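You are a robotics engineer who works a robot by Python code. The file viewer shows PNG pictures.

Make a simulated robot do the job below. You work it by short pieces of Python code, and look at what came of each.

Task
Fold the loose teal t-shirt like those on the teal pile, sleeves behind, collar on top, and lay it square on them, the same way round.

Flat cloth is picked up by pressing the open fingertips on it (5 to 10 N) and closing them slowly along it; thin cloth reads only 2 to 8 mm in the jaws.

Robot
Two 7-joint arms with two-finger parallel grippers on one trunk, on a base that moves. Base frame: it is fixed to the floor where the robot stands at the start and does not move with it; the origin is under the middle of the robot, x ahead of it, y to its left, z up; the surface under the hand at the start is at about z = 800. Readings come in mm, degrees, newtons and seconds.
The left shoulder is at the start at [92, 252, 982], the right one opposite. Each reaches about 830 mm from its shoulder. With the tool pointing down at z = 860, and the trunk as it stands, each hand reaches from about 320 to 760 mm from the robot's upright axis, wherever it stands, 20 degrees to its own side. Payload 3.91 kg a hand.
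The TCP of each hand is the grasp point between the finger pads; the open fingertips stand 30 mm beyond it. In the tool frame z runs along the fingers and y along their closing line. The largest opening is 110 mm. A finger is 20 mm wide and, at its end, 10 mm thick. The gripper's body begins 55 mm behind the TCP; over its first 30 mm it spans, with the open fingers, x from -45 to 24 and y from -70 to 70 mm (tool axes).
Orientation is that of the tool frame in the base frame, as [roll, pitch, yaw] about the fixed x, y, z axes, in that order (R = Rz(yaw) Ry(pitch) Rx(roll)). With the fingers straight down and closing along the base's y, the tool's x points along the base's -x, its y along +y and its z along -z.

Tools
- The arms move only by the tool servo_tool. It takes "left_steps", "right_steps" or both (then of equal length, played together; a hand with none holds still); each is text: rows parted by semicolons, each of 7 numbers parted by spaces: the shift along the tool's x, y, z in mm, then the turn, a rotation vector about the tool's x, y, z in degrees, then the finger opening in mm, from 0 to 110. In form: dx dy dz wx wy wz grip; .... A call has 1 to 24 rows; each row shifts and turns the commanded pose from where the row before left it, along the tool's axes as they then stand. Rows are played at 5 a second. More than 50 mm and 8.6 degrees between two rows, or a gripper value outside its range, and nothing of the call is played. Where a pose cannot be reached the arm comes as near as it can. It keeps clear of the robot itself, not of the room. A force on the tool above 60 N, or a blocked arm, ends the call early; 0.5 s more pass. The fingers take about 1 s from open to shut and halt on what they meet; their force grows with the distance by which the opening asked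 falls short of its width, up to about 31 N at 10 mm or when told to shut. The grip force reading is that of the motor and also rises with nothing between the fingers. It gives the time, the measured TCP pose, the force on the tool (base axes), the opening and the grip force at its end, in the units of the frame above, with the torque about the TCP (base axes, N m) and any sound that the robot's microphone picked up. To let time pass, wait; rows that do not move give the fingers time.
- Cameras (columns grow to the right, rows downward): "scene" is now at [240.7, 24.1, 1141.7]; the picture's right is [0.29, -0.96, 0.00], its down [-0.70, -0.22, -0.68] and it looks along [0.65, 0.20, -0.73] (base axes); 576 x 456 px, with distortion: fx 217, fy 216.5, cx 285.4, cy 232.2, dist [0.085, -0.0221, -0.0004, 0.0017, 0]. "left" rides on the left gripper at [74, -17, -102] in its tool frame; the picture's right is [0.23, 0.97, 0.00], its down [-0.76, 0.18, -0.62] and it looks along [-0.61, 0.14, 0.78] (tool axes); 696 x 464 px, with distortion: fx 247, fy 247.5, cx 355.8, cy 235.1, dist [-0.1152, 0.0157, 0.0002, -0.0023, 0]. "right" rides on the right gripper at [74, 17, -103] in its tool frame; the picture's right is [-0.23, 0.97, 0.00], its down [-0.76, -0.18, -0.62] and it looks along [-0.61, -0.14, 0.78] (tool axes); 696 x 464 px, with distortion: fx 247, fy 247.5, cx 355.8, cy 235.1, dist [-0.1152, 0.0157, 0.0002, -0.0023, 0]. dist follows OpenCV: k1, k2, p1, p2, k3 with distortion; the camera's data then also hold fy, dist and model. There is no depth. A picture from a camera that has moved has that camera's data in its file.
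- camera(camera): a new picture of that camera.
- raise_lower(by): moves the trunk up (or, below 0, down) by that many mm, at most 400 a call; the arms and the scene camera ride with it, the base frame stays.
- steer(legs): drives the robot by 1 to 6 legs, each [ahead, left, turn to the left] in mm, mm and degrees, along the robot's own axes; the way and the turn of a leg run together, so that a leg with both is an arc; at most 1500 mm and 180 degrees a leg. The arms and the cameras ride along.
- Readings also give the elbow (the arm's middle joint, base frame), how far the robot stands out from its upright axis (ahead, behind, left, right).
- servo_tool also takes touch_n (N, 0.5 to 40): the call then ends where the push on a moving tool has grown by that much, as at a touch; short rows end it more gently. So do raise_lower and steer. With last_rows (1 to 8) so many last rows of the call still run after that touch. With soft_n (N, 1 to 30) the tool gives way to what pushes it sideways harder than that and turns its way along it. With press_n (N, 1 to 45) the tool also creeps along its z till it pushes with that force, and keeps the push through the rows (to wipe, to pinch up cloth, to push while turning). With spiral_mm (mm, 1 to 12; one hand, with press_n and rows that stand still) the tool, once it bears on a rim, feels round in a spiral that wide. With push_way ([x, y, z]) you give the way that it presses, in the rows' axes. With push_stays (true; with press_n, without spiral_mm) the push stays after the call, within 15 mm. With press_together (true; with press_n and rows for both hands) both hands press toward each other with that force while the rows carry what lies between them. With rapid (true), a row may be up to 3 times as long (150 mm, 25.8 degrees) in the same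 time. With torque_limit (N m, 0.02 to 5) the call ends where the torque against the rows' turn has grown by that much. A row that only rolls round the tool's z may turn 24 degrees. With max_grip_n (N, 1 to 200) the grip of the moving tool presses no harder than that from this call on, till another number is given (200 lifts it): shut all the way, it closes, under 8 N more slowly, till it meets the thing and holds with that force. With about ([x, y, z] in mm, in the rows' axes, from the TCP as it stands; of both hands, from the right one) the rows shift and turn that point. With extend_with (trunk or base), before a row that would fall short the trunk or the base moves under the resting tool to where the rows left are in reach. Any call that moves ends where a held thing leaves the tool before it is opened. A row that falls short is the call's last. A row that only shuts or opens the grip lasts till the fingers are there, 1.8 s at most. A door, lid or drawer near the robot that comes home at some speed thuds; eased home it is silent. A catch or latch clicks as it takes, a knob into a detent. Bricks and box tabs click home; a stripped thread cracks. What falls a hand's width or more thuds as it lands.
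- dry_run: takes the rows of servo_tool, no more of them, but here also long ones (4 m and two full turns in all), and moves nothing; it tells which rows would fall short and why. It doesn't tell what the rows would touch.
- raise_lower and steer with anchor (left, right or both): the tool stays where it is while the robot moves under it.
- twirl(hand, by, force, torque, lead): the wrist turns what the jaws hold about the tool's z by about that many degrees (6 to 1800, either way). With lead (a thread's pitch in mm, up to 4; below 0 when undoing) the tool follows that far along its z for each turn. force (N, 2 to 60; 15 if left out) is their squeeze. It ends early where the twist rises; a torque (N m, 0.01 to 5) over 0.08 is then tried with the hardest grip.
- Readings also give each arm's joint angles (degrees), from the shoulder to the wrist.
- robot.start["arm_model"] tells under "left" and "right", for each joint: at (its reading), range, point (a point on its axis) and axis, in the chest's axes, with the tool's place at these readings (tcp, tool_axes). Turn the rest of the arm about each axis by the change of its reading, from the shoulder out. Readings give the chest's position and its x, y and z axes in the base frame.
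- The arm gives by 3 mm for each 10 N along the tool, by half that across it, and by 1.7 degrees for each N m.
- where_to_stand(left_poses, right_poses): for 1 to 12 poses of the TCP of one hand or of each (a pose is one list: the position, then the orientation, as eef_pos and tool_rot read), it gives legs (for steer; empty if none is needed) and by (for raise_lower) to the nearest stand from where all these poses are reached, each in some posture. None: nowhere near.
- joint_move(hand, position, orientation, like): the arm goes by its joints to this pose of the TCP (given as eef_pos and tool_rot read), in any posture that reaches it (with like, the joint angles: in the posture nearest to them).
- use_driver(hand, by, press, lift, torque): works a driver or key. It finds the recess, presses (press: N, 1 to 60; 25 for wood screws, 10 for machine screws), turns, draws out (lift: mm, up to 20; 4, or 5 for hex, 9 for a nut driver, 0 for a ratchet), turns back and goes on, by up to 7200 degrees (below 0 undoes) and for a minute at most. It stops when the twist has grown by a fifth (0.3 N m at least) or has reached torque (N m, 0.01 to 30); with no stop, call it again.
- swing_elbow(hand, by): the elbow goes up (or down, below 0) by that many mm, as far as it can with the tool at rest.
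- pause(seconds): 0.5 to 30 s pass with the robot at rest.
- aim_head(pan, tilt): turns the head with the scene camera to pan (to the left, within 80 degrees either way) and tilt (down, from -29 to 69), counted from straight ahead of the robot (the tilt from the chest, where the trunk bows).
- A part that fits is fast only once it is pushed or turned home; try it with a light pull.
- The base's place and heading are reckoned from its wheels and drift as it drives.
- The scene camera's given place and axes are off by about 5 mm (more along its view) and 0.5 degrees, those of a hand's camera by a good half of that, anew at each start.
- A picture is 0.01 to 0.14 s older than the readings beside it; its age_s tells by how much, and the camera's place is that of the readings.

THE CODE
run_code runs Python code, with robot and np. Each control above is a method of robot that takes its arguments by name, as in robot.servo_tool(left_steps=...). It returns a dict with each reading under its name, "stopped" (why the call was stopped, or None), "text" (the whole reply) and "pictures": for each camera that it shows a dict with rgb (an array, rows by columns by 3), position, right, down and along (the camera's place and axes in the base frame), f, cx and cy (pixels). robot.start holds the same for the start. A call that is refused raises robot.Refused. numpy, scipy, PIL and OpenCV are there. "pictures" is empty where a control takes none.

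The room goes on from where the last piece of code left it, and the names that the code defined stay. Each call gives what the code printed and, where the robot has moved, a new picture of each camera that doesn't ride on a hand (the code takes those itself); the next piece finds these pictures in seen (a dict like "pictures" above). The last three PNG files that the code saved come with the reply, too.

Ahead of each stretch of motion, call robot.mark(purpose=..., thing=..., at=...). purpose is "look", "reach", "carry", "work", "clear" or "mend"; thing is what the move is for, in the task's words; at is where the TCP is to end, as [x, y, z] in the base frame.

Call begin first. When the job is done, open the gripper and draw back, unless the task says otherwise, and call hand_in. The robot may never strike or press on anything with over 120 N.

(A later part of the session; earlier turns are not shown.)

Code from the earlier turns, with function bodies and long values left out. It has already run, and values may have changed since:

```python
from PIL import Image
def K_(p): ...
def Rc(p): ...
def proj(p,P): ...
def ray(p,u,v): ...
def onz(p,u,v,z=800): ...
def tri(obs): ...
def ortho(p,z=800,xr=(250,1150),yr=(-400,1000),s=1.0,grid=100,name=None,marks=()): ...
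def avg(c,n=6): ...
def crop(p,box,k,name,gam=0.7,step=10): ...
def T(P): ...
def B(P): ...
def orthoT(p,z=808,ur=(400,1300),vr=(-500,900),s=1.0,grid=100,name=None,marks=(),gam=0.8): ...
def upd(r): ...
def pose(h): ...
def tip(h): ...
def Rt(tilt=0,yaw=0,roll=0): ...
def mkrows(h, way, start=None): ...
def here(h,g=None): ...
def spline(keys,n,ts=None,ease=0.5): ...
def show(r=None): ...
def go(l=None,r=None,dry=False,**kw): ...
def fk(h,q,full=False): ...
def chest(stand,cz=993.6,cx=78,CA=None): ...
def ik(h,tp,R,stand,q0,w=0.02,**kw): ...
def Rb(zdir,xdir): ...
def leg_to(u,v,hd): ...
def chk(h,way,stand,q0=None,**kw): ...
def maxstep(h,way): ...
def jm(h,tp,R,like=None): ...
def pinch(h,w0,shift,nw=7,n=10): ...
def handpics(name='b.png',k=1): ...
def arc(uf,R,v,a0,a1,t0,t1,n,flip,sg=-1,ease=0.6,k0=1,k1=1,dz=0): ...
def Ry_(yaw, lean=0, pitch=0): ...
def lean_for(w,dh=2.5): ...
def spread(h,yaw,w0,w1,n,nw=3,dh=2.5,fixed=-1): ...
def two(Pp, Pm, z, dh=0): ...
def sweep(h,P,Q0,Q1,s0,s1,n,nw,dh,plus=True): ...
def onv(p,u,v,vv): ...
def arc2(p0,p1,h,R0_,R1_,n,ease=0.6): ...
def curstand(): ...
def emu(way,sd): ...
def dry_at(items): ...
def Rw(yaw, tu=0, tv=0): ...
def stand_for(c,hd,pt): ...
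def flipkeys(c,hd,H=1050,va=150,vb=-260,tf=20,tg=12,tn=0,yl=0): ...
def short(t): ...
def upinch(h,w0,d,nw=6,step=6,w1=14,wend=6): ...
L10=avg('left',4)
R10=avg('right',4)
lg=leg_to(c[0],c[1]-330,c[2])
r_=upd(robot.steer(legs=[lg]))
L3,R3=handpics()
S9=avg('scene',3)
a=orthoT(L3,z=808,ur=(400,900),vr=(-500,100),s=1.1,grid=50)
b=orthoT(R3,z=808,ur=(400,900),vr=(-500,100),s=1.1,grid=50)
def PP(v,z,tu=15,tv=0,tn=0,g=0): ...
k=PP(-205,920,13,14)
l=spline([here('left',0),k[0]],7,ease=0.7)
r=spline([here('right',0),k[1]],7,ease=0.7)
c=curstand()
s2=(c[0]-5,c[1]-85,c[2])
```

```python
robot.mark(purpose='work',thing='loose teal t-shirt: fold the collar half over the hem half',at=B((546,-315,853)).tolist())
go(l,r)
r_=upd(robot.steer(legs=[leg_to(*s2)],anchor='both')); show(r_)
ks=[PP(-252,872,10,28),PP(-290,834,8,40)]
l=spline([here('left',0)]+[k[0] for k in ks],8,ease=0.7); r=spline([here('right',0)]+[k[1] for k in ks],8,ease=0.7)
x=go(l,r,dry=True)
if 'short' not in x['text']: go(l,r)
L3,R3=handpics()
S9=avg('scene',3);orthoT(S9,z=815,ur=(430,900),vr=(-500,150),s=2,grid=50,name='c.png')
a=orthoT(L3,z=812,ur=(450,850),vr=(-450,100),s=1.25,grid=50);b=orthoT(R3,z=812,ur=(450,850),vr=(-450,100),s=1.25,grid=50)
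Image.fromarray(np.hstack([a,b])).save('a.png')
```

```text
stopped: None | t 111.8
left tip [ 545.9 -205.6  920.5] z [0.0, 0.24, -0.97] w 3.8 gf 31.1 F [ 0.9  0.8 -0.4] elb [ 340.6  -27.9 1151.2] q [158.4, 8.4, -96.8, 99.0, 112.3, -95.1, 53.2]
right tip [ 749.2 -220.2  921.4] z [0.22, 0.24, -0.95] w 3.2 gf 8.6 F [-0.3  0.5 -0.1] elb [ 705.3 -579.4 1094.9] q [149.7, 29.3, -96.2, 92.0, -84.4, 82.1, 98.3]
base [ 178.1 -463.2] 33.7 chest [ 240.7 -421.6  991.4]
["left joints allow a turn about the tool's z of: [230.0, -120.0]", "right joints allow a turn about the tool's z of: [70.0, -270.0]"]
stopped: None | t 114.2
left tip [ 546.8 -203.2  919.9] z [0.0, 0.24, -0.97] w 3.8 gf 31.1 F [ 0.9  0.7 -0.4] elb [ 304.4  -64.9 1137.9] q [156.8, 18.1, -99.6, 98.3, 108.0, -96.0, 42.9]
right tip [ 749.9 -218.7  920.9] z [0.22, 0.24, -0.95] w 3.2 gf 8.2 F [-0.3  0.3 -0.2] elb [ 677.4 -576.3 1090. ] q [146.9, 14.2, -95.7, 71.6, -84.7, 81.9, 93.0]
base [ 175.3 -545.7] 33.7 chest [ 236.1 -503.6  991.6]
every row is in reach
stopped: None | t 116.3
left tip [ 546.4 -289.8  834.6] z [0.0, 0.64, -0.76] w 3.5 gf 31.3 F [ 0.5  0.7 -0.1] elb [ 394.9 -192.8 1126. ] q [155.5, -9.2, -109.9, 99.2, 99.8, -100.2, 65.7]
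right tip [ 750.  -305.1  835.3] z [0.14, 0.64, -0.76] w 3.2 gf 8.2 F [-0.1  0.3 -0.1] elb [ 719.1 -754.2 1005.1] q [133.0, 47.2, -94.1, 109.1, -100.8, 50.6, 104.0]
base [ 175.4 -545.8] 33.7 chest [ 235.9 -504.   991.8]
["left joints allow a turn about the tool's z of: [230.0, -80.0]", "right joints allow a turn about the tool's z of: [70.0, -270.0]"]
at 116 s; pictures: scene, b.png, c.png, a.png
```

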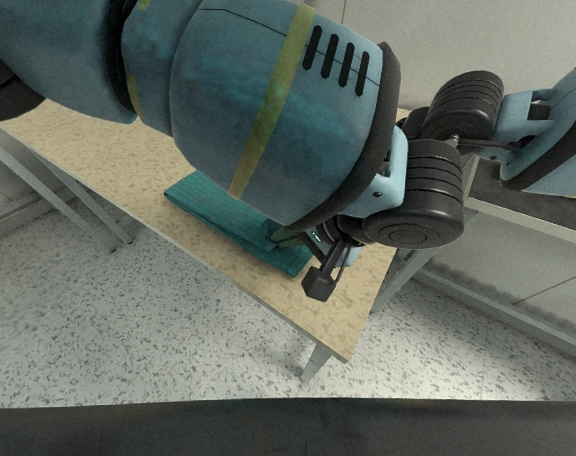

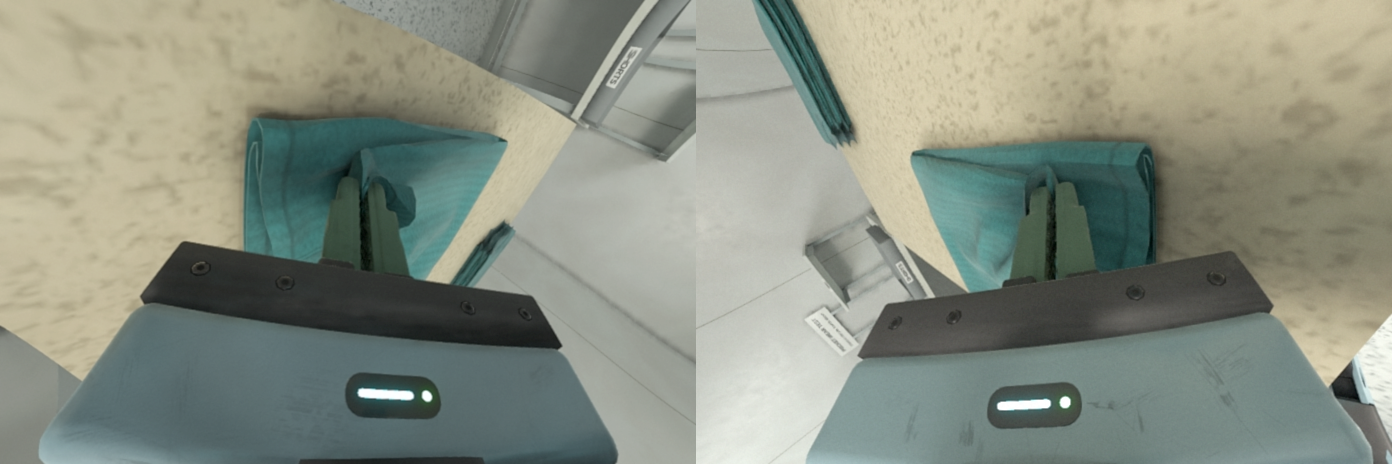

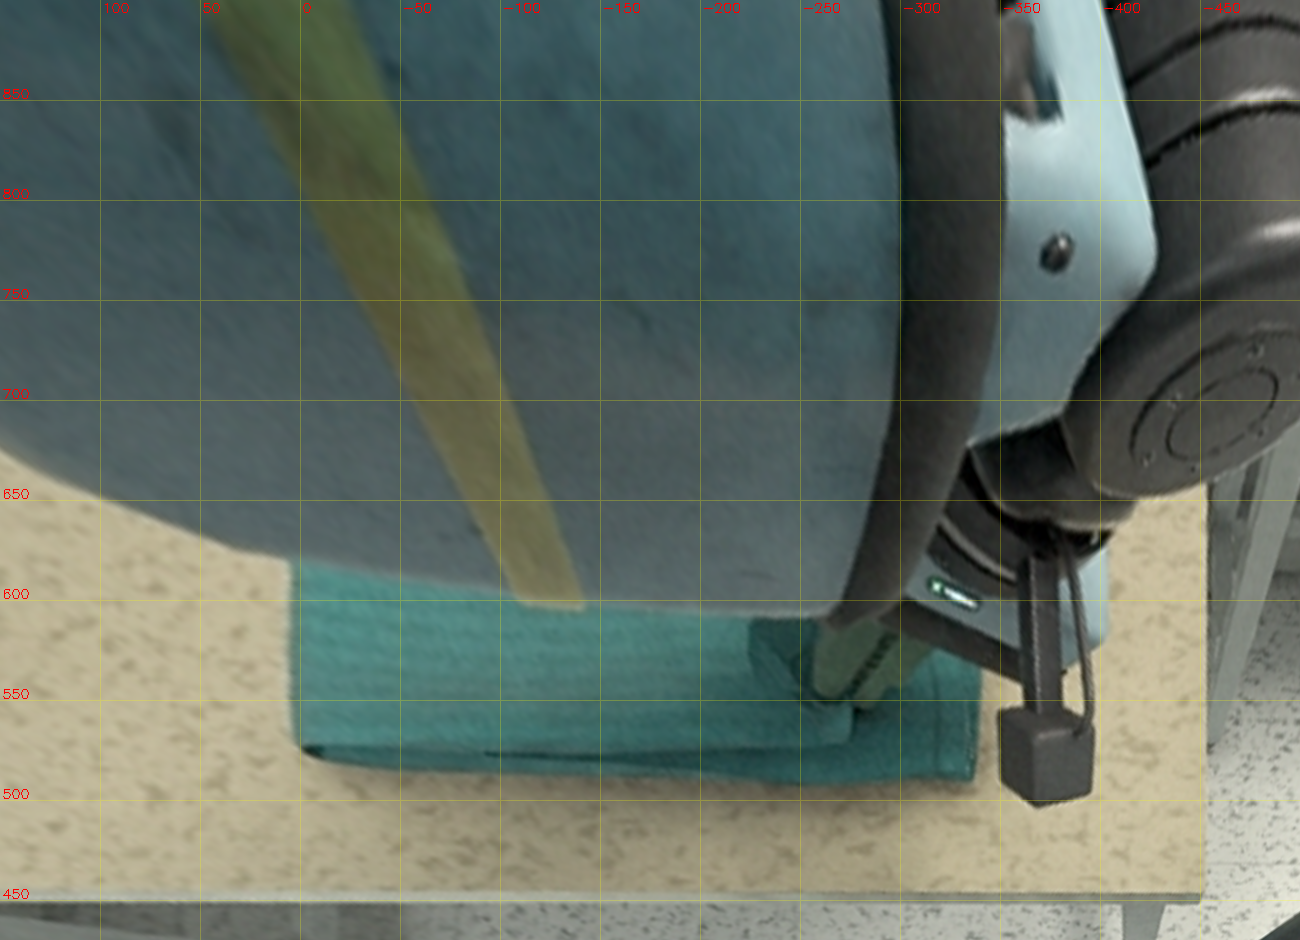

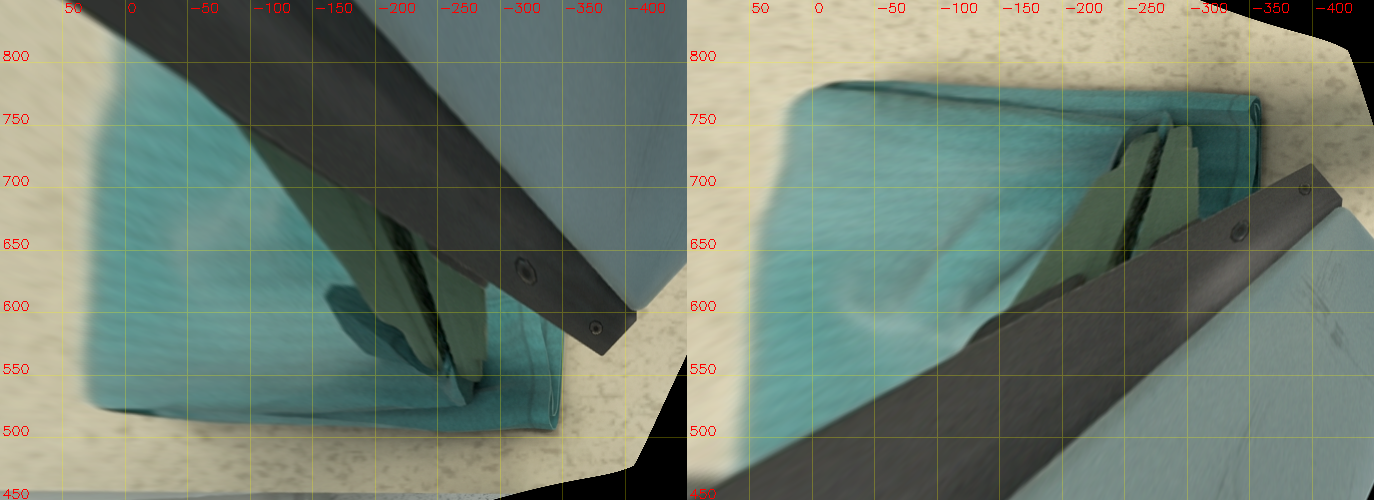

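```python
RL=Rw(0,0,40);RR=Rw(-180,8,40)
pl=np.array((544,-312,822.));pr=np.array((752,-305,823.))
l=spline([here('left',0),(pl,RL,0)],4); r=spline([here('right',0),(pr,RR,0)],4)
go(l,r)
robot.mark(purpose='clear',thing='collar end of the t-shirt',at=B((544,-375,890)).tolist())
up=np.array([0,np.cos(np.radians(40)),np.sin(np.radians(40))]); zz=RL[:,2]
l=[(pl+up*5,RL,14),(pl+up*12,RL,28),(pl+up*12,RL,28)]; r=[(pr+up*5,RR,14),(pr+up*12,RR,28),(pr+up*12,RR,28)]
l+=spline([l[-1],(pl+up*12+(0,-35,12),Rw(0,0,34),28),((546,-352,868),Rw(0,0,5),28)],9)
r+=spline([r[-1],(pr+up*12+(0,-35,12),Rw(-180,8,34),28),((750,-350,868),Rw(-180,5,5),28)],9)
x=go(l,r,dry=True)
if 'short' not in x['text']: go(l,r)
L3,R3=handpics()
S9=avg('scene',3);orthoT(S9,z=815,ur=(430,900),vr=(-500,150),s=2,grid=50,name='c.png')
a=orthoT(L3,z=815,ur=(450,850),vr=(-450,-100),s=1.9,grid=50);b=orthoT(R3,z=815,ur=(450,850),vr=(-450,-100),s=1.9,grid=50)
Image.fromarray(np.hstack([a,b])).save('a.png')
```

```text
stopped: None | t 118.2
left tip [ 543.7 -312.2  821.9] z [0.0, 0.65, -0.76] w 3.5 gf 31.1 F [1.1 1.5 0.7] elb [ 417.7 -180.  1052.8] q [141.0, -9.3, -99.3, 97.8, 89.0, -115.0, 69.4]
right tip [ 751.7 -305.2  822.8] z [0.14, 0.64, -0.76] w 3.2 gf 8.3 F [-0.2 -0.2  0.4] elb [ 718.9 -754.1  998. ] q [131.9, 47.2, -94.5, 108.9, -101.9, 49.7, 103.9]
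base [ 175.4 -545.8] 33.7 chest [ 236.1 -503.9  991. ]
["left joints allow a turn about the tool's z of: [90.0, -100.0]", "right joints allow a turn about the tool's z of: [70.0, -280.0]"]
left hand would fall short: row 6, 7 (row 6: the arm would meet the robot's body; short by 7.0 mm and 1.0 degrees; another posture of the arm reaches the last pose; with extend_with the robot looks for a place from which the rows are in reach)
at 118 s; pictures: scene, b.png, c.png, a.png
```

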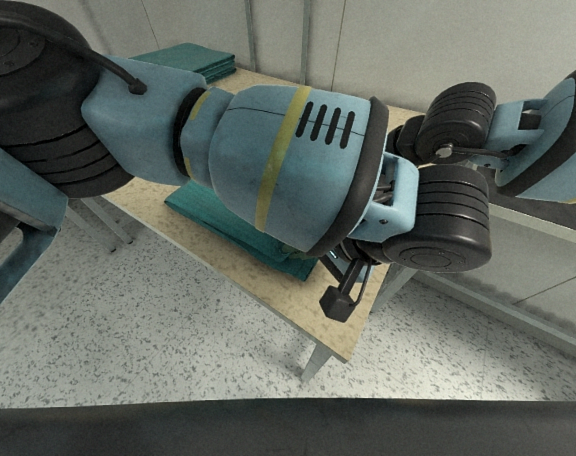

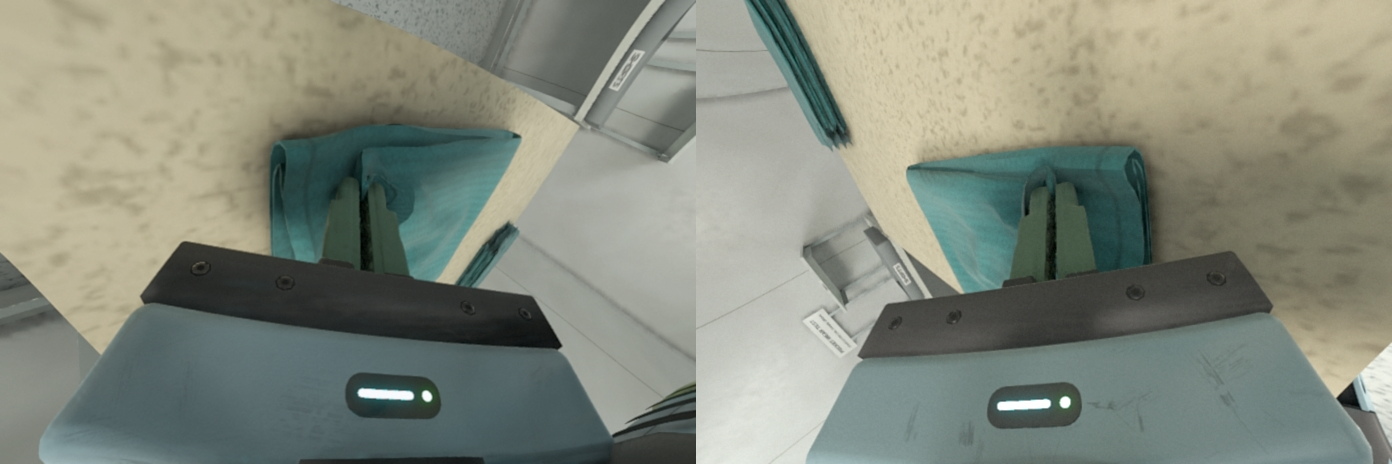

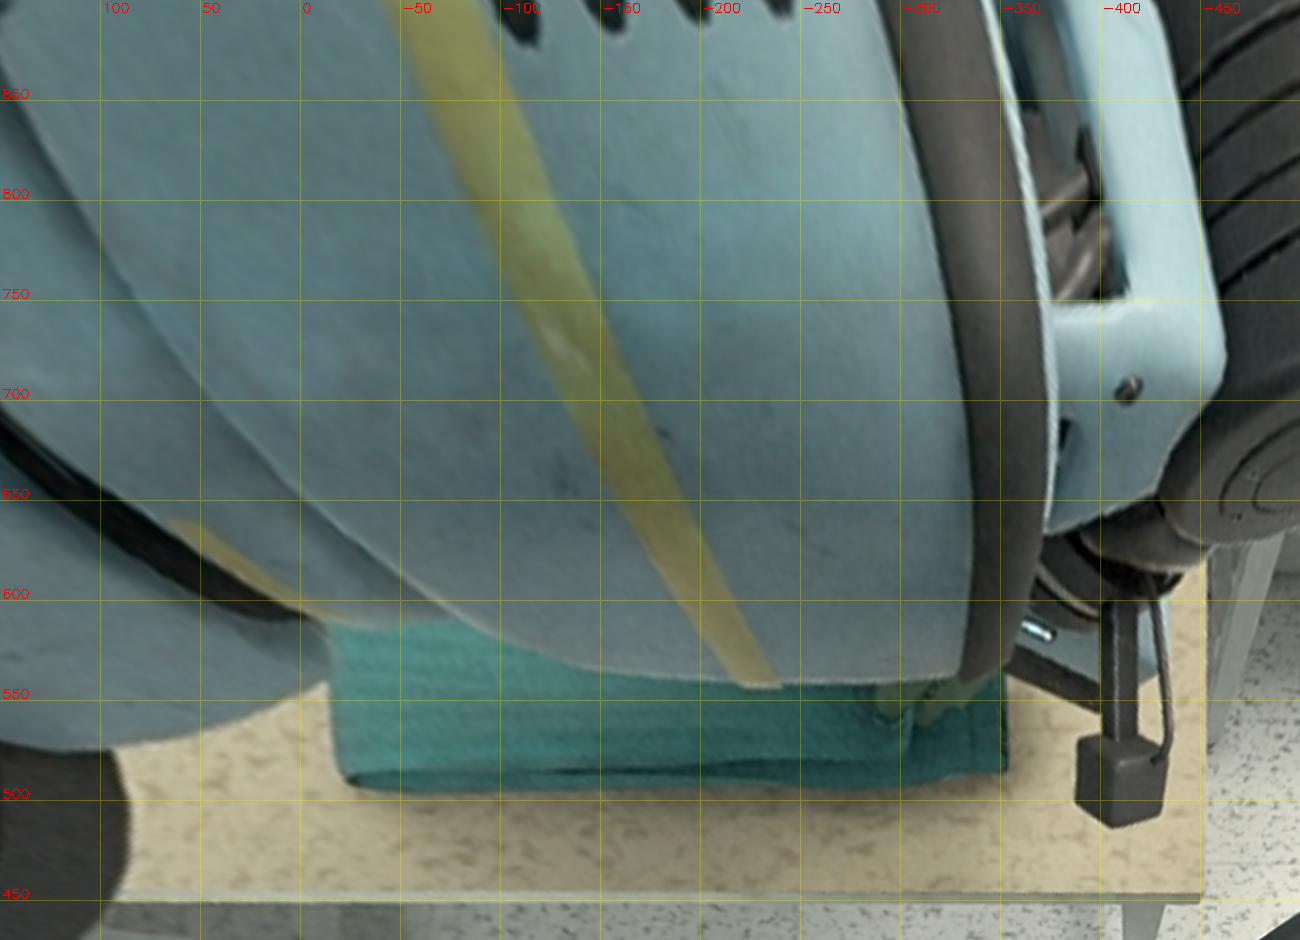

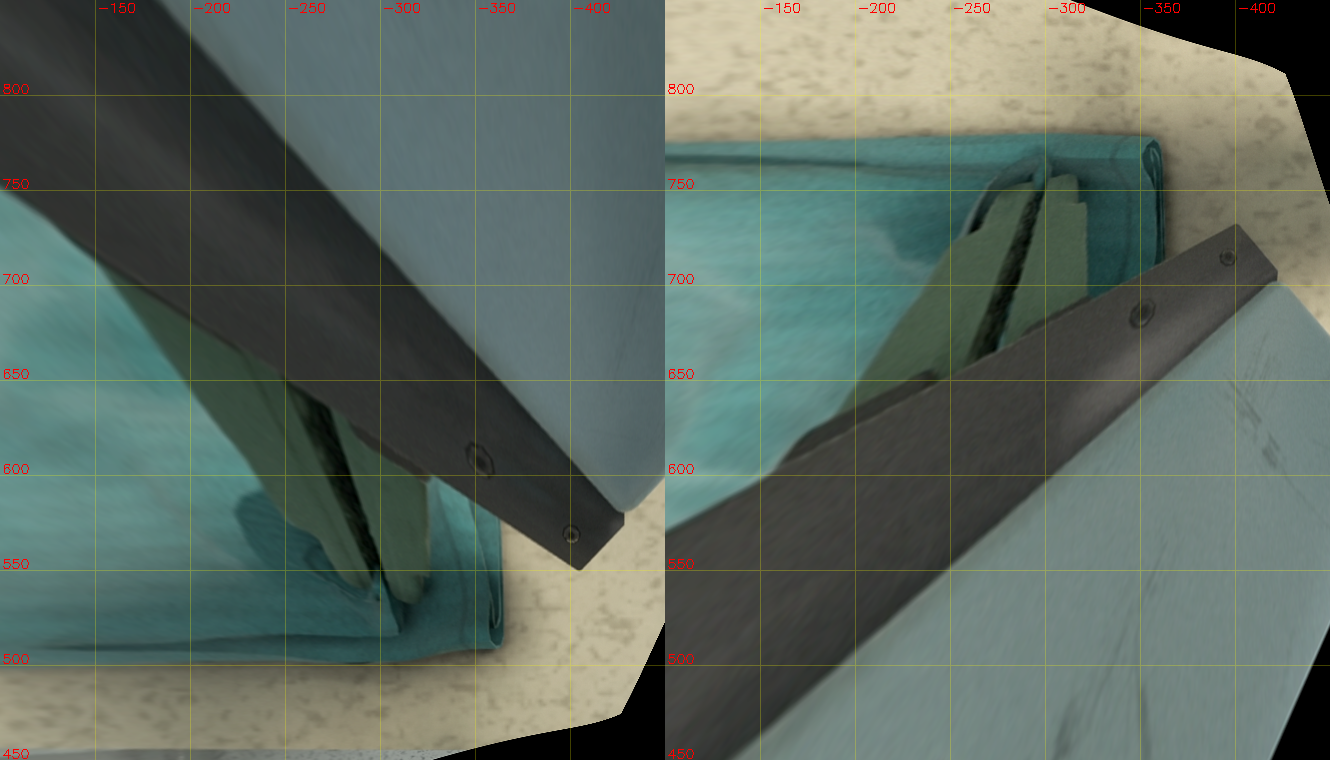

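```python
l=[(pl+up*5,RL,14),(pl+up*12,RL,28),(pl+up*12,RL,28)]; r=[(pr+up*5,RR,14),(pr+up*12,RR,28),(pr+up*12,RR,28)]
l+=spline([l[-1],(pl+up*12+(0,-30,10),Rw(0,0,20),28),((546,-350,868),Rw(0,0,0),28)],9,ts=[0,.5,1],ease=0.3)
r+=spline([r[-1],(pr+up*12+(0,-30,10),Rw(-180,8,20),28),((750,-348,868),Rw(-180,5,0),28)],9,ts=[0,.5,1],ease=0.3)
x=go(l,r,dry=True)
if 'short' not in x['text']: go(l,r)
L3,R3=handpics()
S9=avg('scene',3);orthoT(S9,z=815,ur=(430,900),vr=(-500,150),s=2,grid=50,name='c.png')
a=orthoT(L3,z=815,ur=(450,850),vr=(-450,-100),s=1.9,grid=50);b=orthoT(R3,z=815,ur=(450,850),vr=(-450,-100),s=1.9,grid=50)
Image.fromarray(np.hstack([a,b])).save('a.png')
```

```text
every row is in reach
stopped: None | t 121.4
left tip [ 546.4 -349.5  868. ] z [0.0, -0.01, -1.0] w 28.5 gf 0.0 F [ 0.4  0.7 -0.5] elb [ 371.3  -95.8 1063.9] q [141.3, 7.4, -86.0, 100.8, 105.4, -92.6, 60.8]
right tip [ 750.  -347.6  868.4] z [0.1, -0.0, -1.0] w 28.2 gf 0.1 F [-0.3 -0.  -0.4] elb [ 705.7 -653.9 1074. ] q [145.7, 28.6, -99.2, 87.1, -79.0, 91.2, 90.8]
base [ 175.4 -545.8] 33.7 chest [ 236.2 -504.2  991.4]
["left joints allow a turn about the tool's z of: [230.0, -120.0]", "right joints allow a turn about the tool's z of: [80.0, -260.0]"]
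at 121 s; pictures: scene, b.png, c.png, a.png
```

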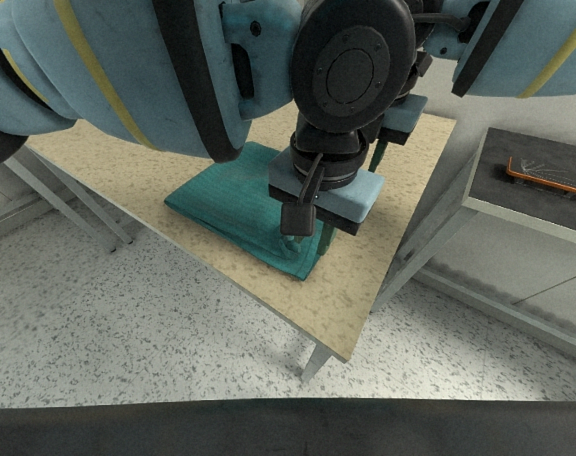

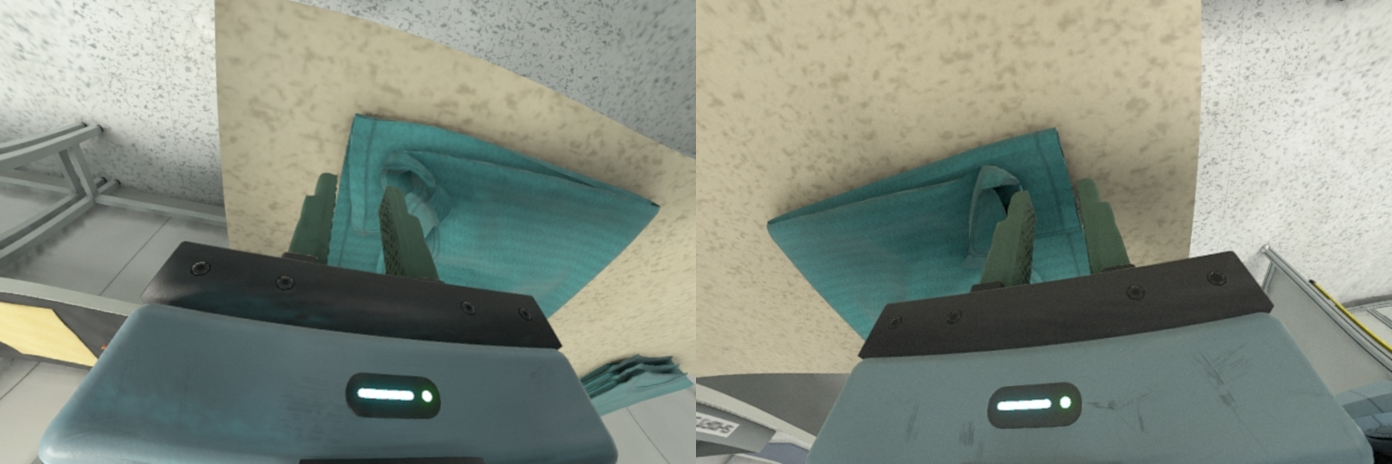

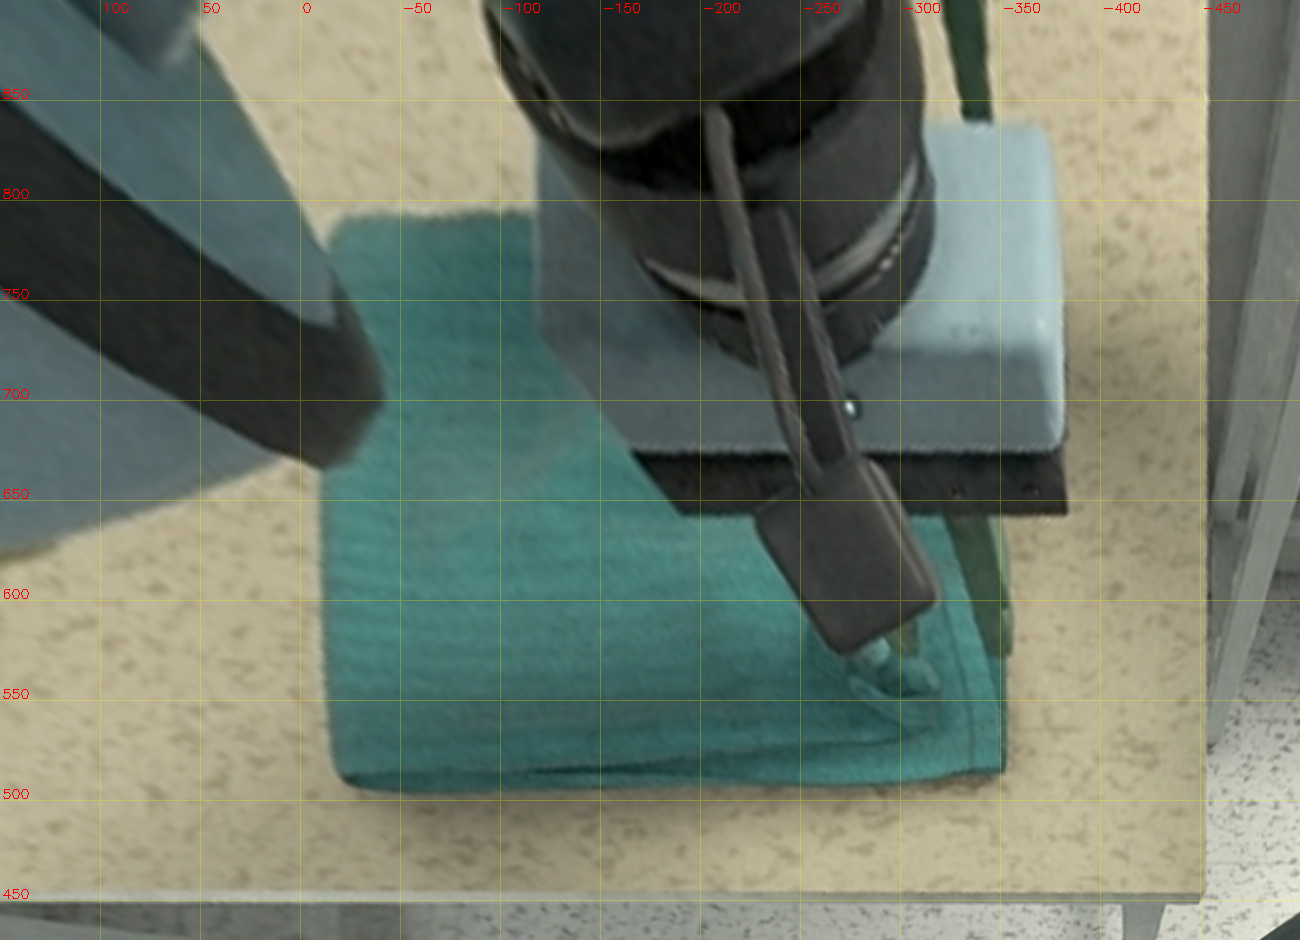

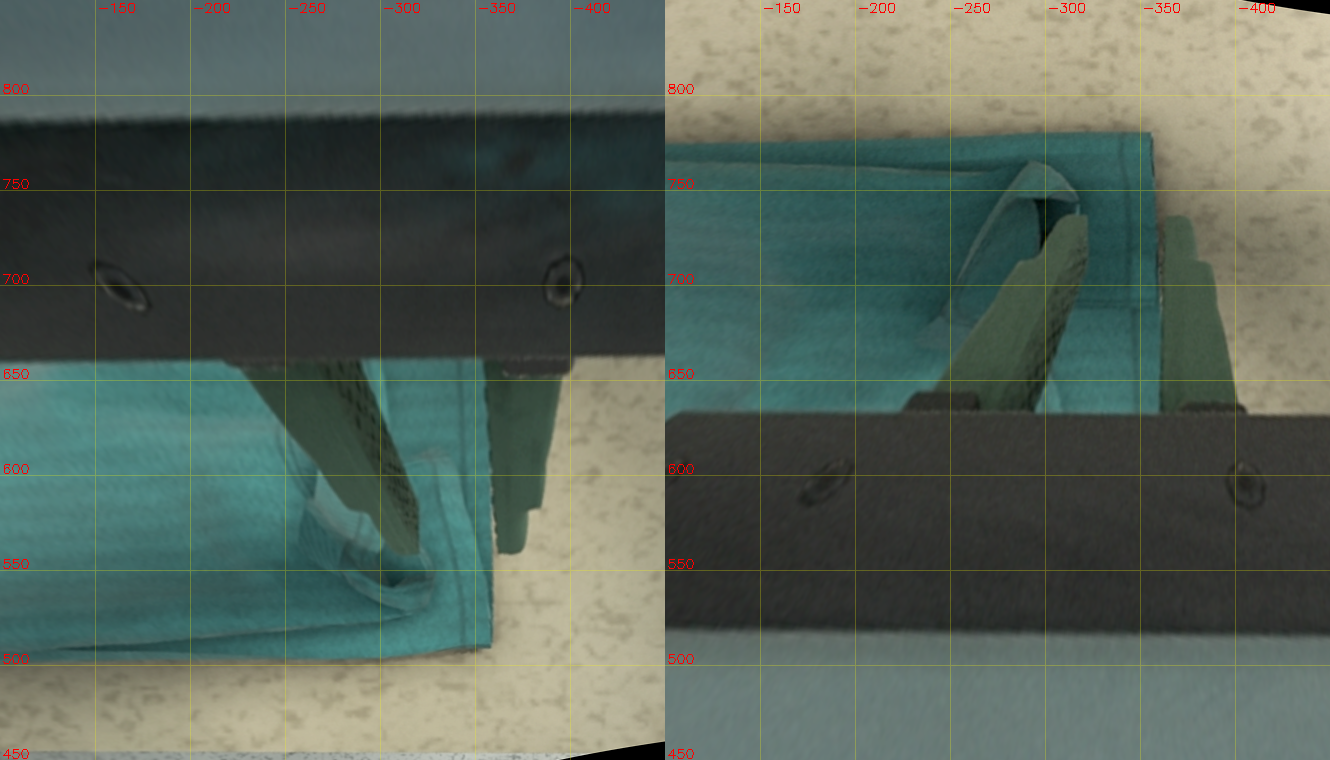

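```python
def twov(u,vp,vs,z,dh,yaw,tu=0,du=0):
    s=vp-vs
    return (np.array([u+du,(vp+vs)/2,z]),Rw(yaw,tu,-np.degrees(np.arcsin(dh/s))),float(np.clip(s-10,0,110)))
uL,uR=558,728
a=twov(uL,-252,-280,822,3,0); b=twov(uR,-250,-280,822,3,-180,3)
ah=(a[0]+(0,0,30),a[1],a[2]); bh=(b[0]+(0,0,30),b[1],b[2])
l=spline([here('left'),(a[0]+(0,-25,42),a[1],20),ah,a],10,ease=0.6); r=spline([here('right'),(b[0]+(0,-25,42),b[1],20),bh,b],10,ease=0.6)
go(l+[twov(uL,-252,-372,812,0,0)],r+[twov(uR,-250,-370,812,0,-180,3)],dry=True)
```

```text
every row is in reach
at 121 s; pictures: scene
```

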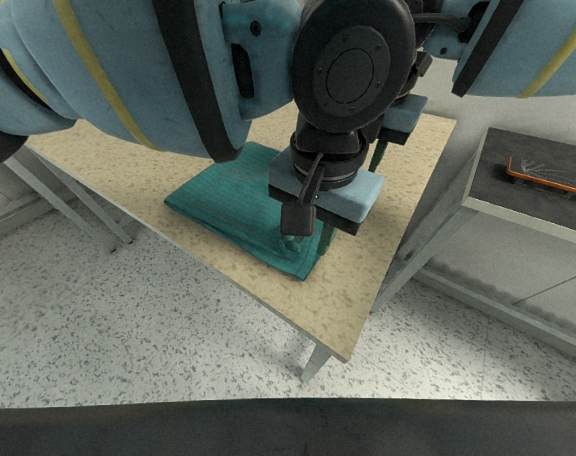

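```python
robot.mark(purpose='work',thing='collar of the t-shirt: smooth it flat',at=B((558,-312,842)).tolist())
l=spline([here('left'),(a[0]+(0,-25,42),a[1],20),ah],7,ease=0.6); r=spline([here('right'),(b[0]+(0,-25,42),b[1],20),bh],7,ease=0.6)
La,Ra=L3,R3
go(l,r)
L3,R3=handpics()
mk=[(uL,-252),(uL,-280),(uR,-250),(uR,-280)]
a_=orthoT(L3,z=822,ur=(450,850),vr=(-450,-100),s=1.9,grid=50,marks=mk);b_=orthoT(R3,z=822,ur=(450,850),vr=(-450,-100),s=1.9,grid=50,marks=mk)
Image.fromarray(np.hstack([a_,b_])).save('a.png')
S9=avg('scene',3);orthoT(S9,z=820,ur=(430,900),vr=(-500,150),s=2,grid=50,name='c.png')
```

```text
stopped: None | t 123.3
left tip [ 558.  -267.   852.4] z [-0.01, -0.1, -0.99] w 18.5 gf 0.0 F [0.6 0.6 0. ] elb [ 329.4  -41.1 1037. ] q [136.8, 19.3, -86.2, 99.1, 104.8, -91.3, 47.2]
right tip [ 728.3 -265.2  851.4] z [0.05, -0.1, -0.99] w 21.2 gf 0.1 F [ 0.   0.1 -0.4] elb [ 674.  -549.1 1061. ] q [141.9, 9.9, -99.6, 64.6, -76.8, 95.7, 86.8]
base [ 175.4 -545.8] 33.7 chest [ 236.3 -504.   990.9]
["left joints allow a turn about the tool's z of: [220.0, -140.0]", "right joints allow a turn about the tool's z of: [90.0, -260.0]"]
at 124 s; pictures: scene, b.png, a.png, c.png
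```

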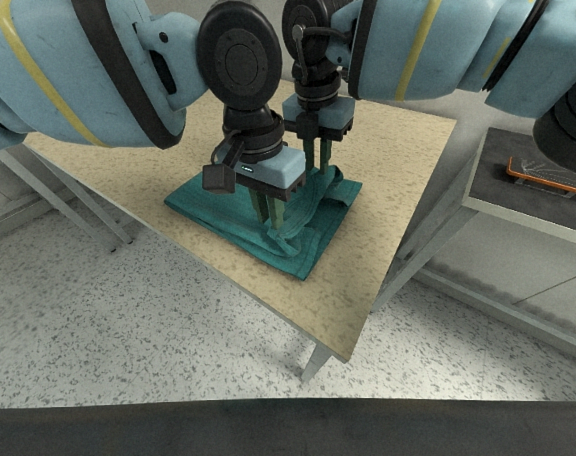

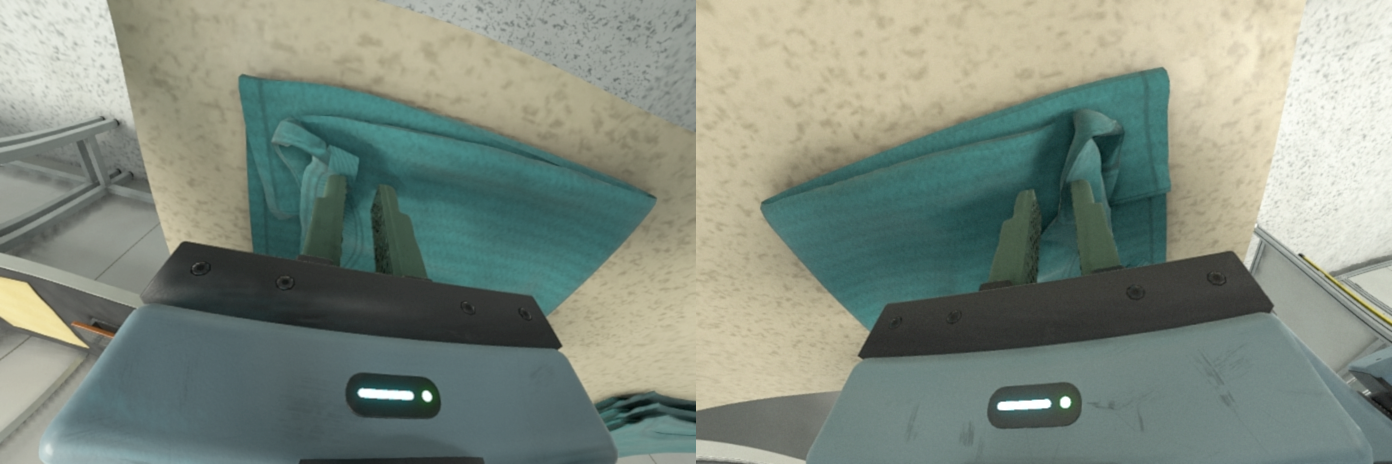

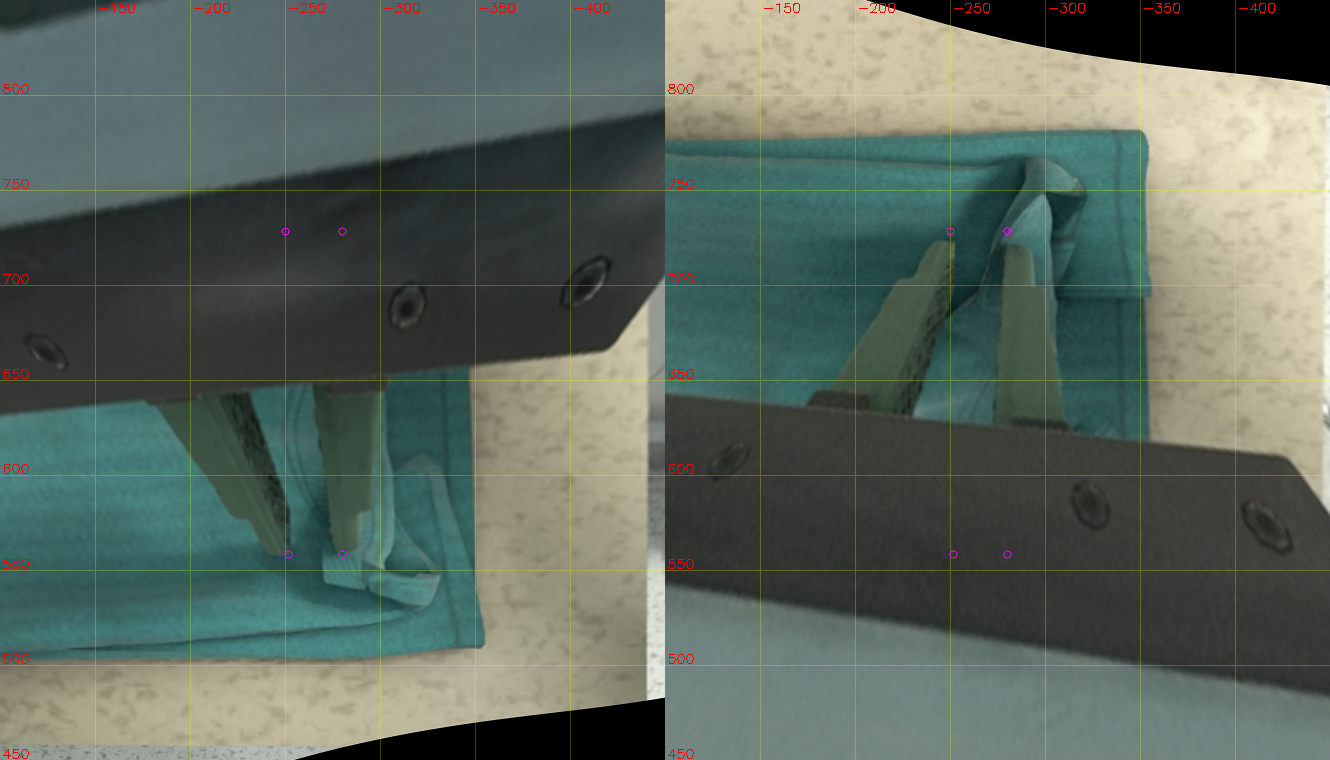

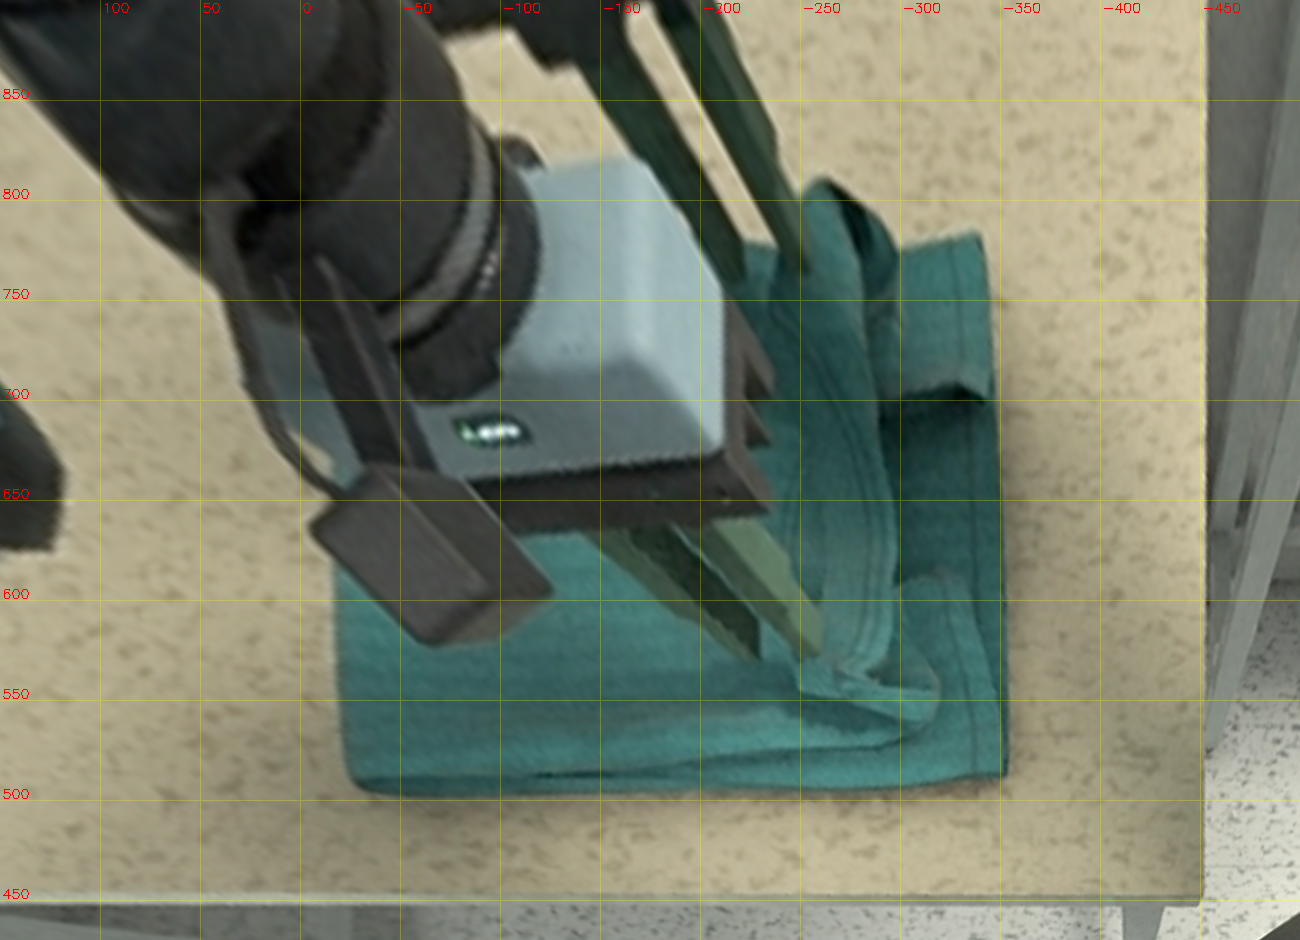

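```python
uL,uR=558,734
a=twov(uL,-231,-254,820,1,0); b=twov(uR,-238,-261,820,1,-180,3)
l=spline([here('left'),(a[0]+(0,0,24),a[1],a[2]),a],6,ease=0.6); r=spline([here('right'),(b[0]+(0,0,24),b[1],b[2]),b],6,ease=0.6)
x=go(l,r,dry=True)
assert 'short' not in x['text']
go(l,r)
zl,zr=tip('left')[2],tip('right')[2]
l=[twov(uL,-231,-254,zl,1,0)]*7+[twov(uL-3*k/10,-231,-254-9.7*k,zl,1.5,0) for k in range(1,11)]
r=[twov(uR,-238,-261,zr,1,-180,3)]*7+[twov(uR+3*k/10,-238,-261-9.7*k,zr,1.5,-180,3) for k in range(1,11)]
go(l,r,press_n=4)
L3,R3=handpics()
a_=orthoT(L3,z=815,ur=(450,850),vr=(-450,-100),s=1.9,grid=50);b_=orthoT(R3,z=815,ur=(450,850),vr=(-450,-100),s=1.9,grid=50)
Image.fromarray(np.hstack([a_,b_])).save('a.png')
S9=avg('scene',3);orthoT(S9,z=815,ur=(430,900),vr=(-500,150),s=2,grid=50,name='c.png')
```

```text
every row is in reach
stopped: None | t 125.8
left tip [ 558.  -242.   819.8] z [0.0, -0.04, -1.0] w 12.8 gf 0.0 F [0.7 0.6 0.2] elb [ 323.7  -31.9 1021.9] q [134.6, 21.2, -88.9, 100.8, 99.3, -90.6, 45.9]
right tip [ 734.  -249.9  820. ] z [0.05, -0.05, -1.0] w 13.2 gf 0.1 F [-0.3  0.1  0.1] elb [ 676.  -545.2 1041.9] q [138.7, 9.5, -99.9, 63.8, -79.1, 90.5, 86.7]
base [ 175.4 -545.8] 33.7 chest [ 236.2 -504.1  990.9]
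["left joints allow a turn about the tool's z of: [210.0, -130.0]", "right joints allow a turn about the tool's z of: [90.0, -250.0]"]
stopped: None | t 129.6
left tip [ 554.7 -291.2  811.8] z [0.0, -0.01, -1.0] w 109.8 gf 0.5 F [0.9 1.7 2.9] elb [ 349.6  -56.7 1021.9] q [134.3, 14.9, -89.2, 102.5, 97.8, -90.4, 54.4]
right tip [ 737.2 -297.8  813.4] z [0.05, -0.01, -1.0] w 110.0 gf 0.8 F [-0.6  1.2  1.4] elb [ 701.2 -603.3 1042.1] q [139.1, 20.6, -99.7, 78.9, -80.5, 87.4, 90.8]
base [ 175.4 -545.8] 33.7 chest [ 236.  -504.   990.9]
["left joints allow a turn about the tool's z of: [220.0, -120.0]", "right joints allow a turn about the tool's z of: [80.0, -260.0]"]
at 130 s; pictures: scene, b.png, a.png, c.png
```

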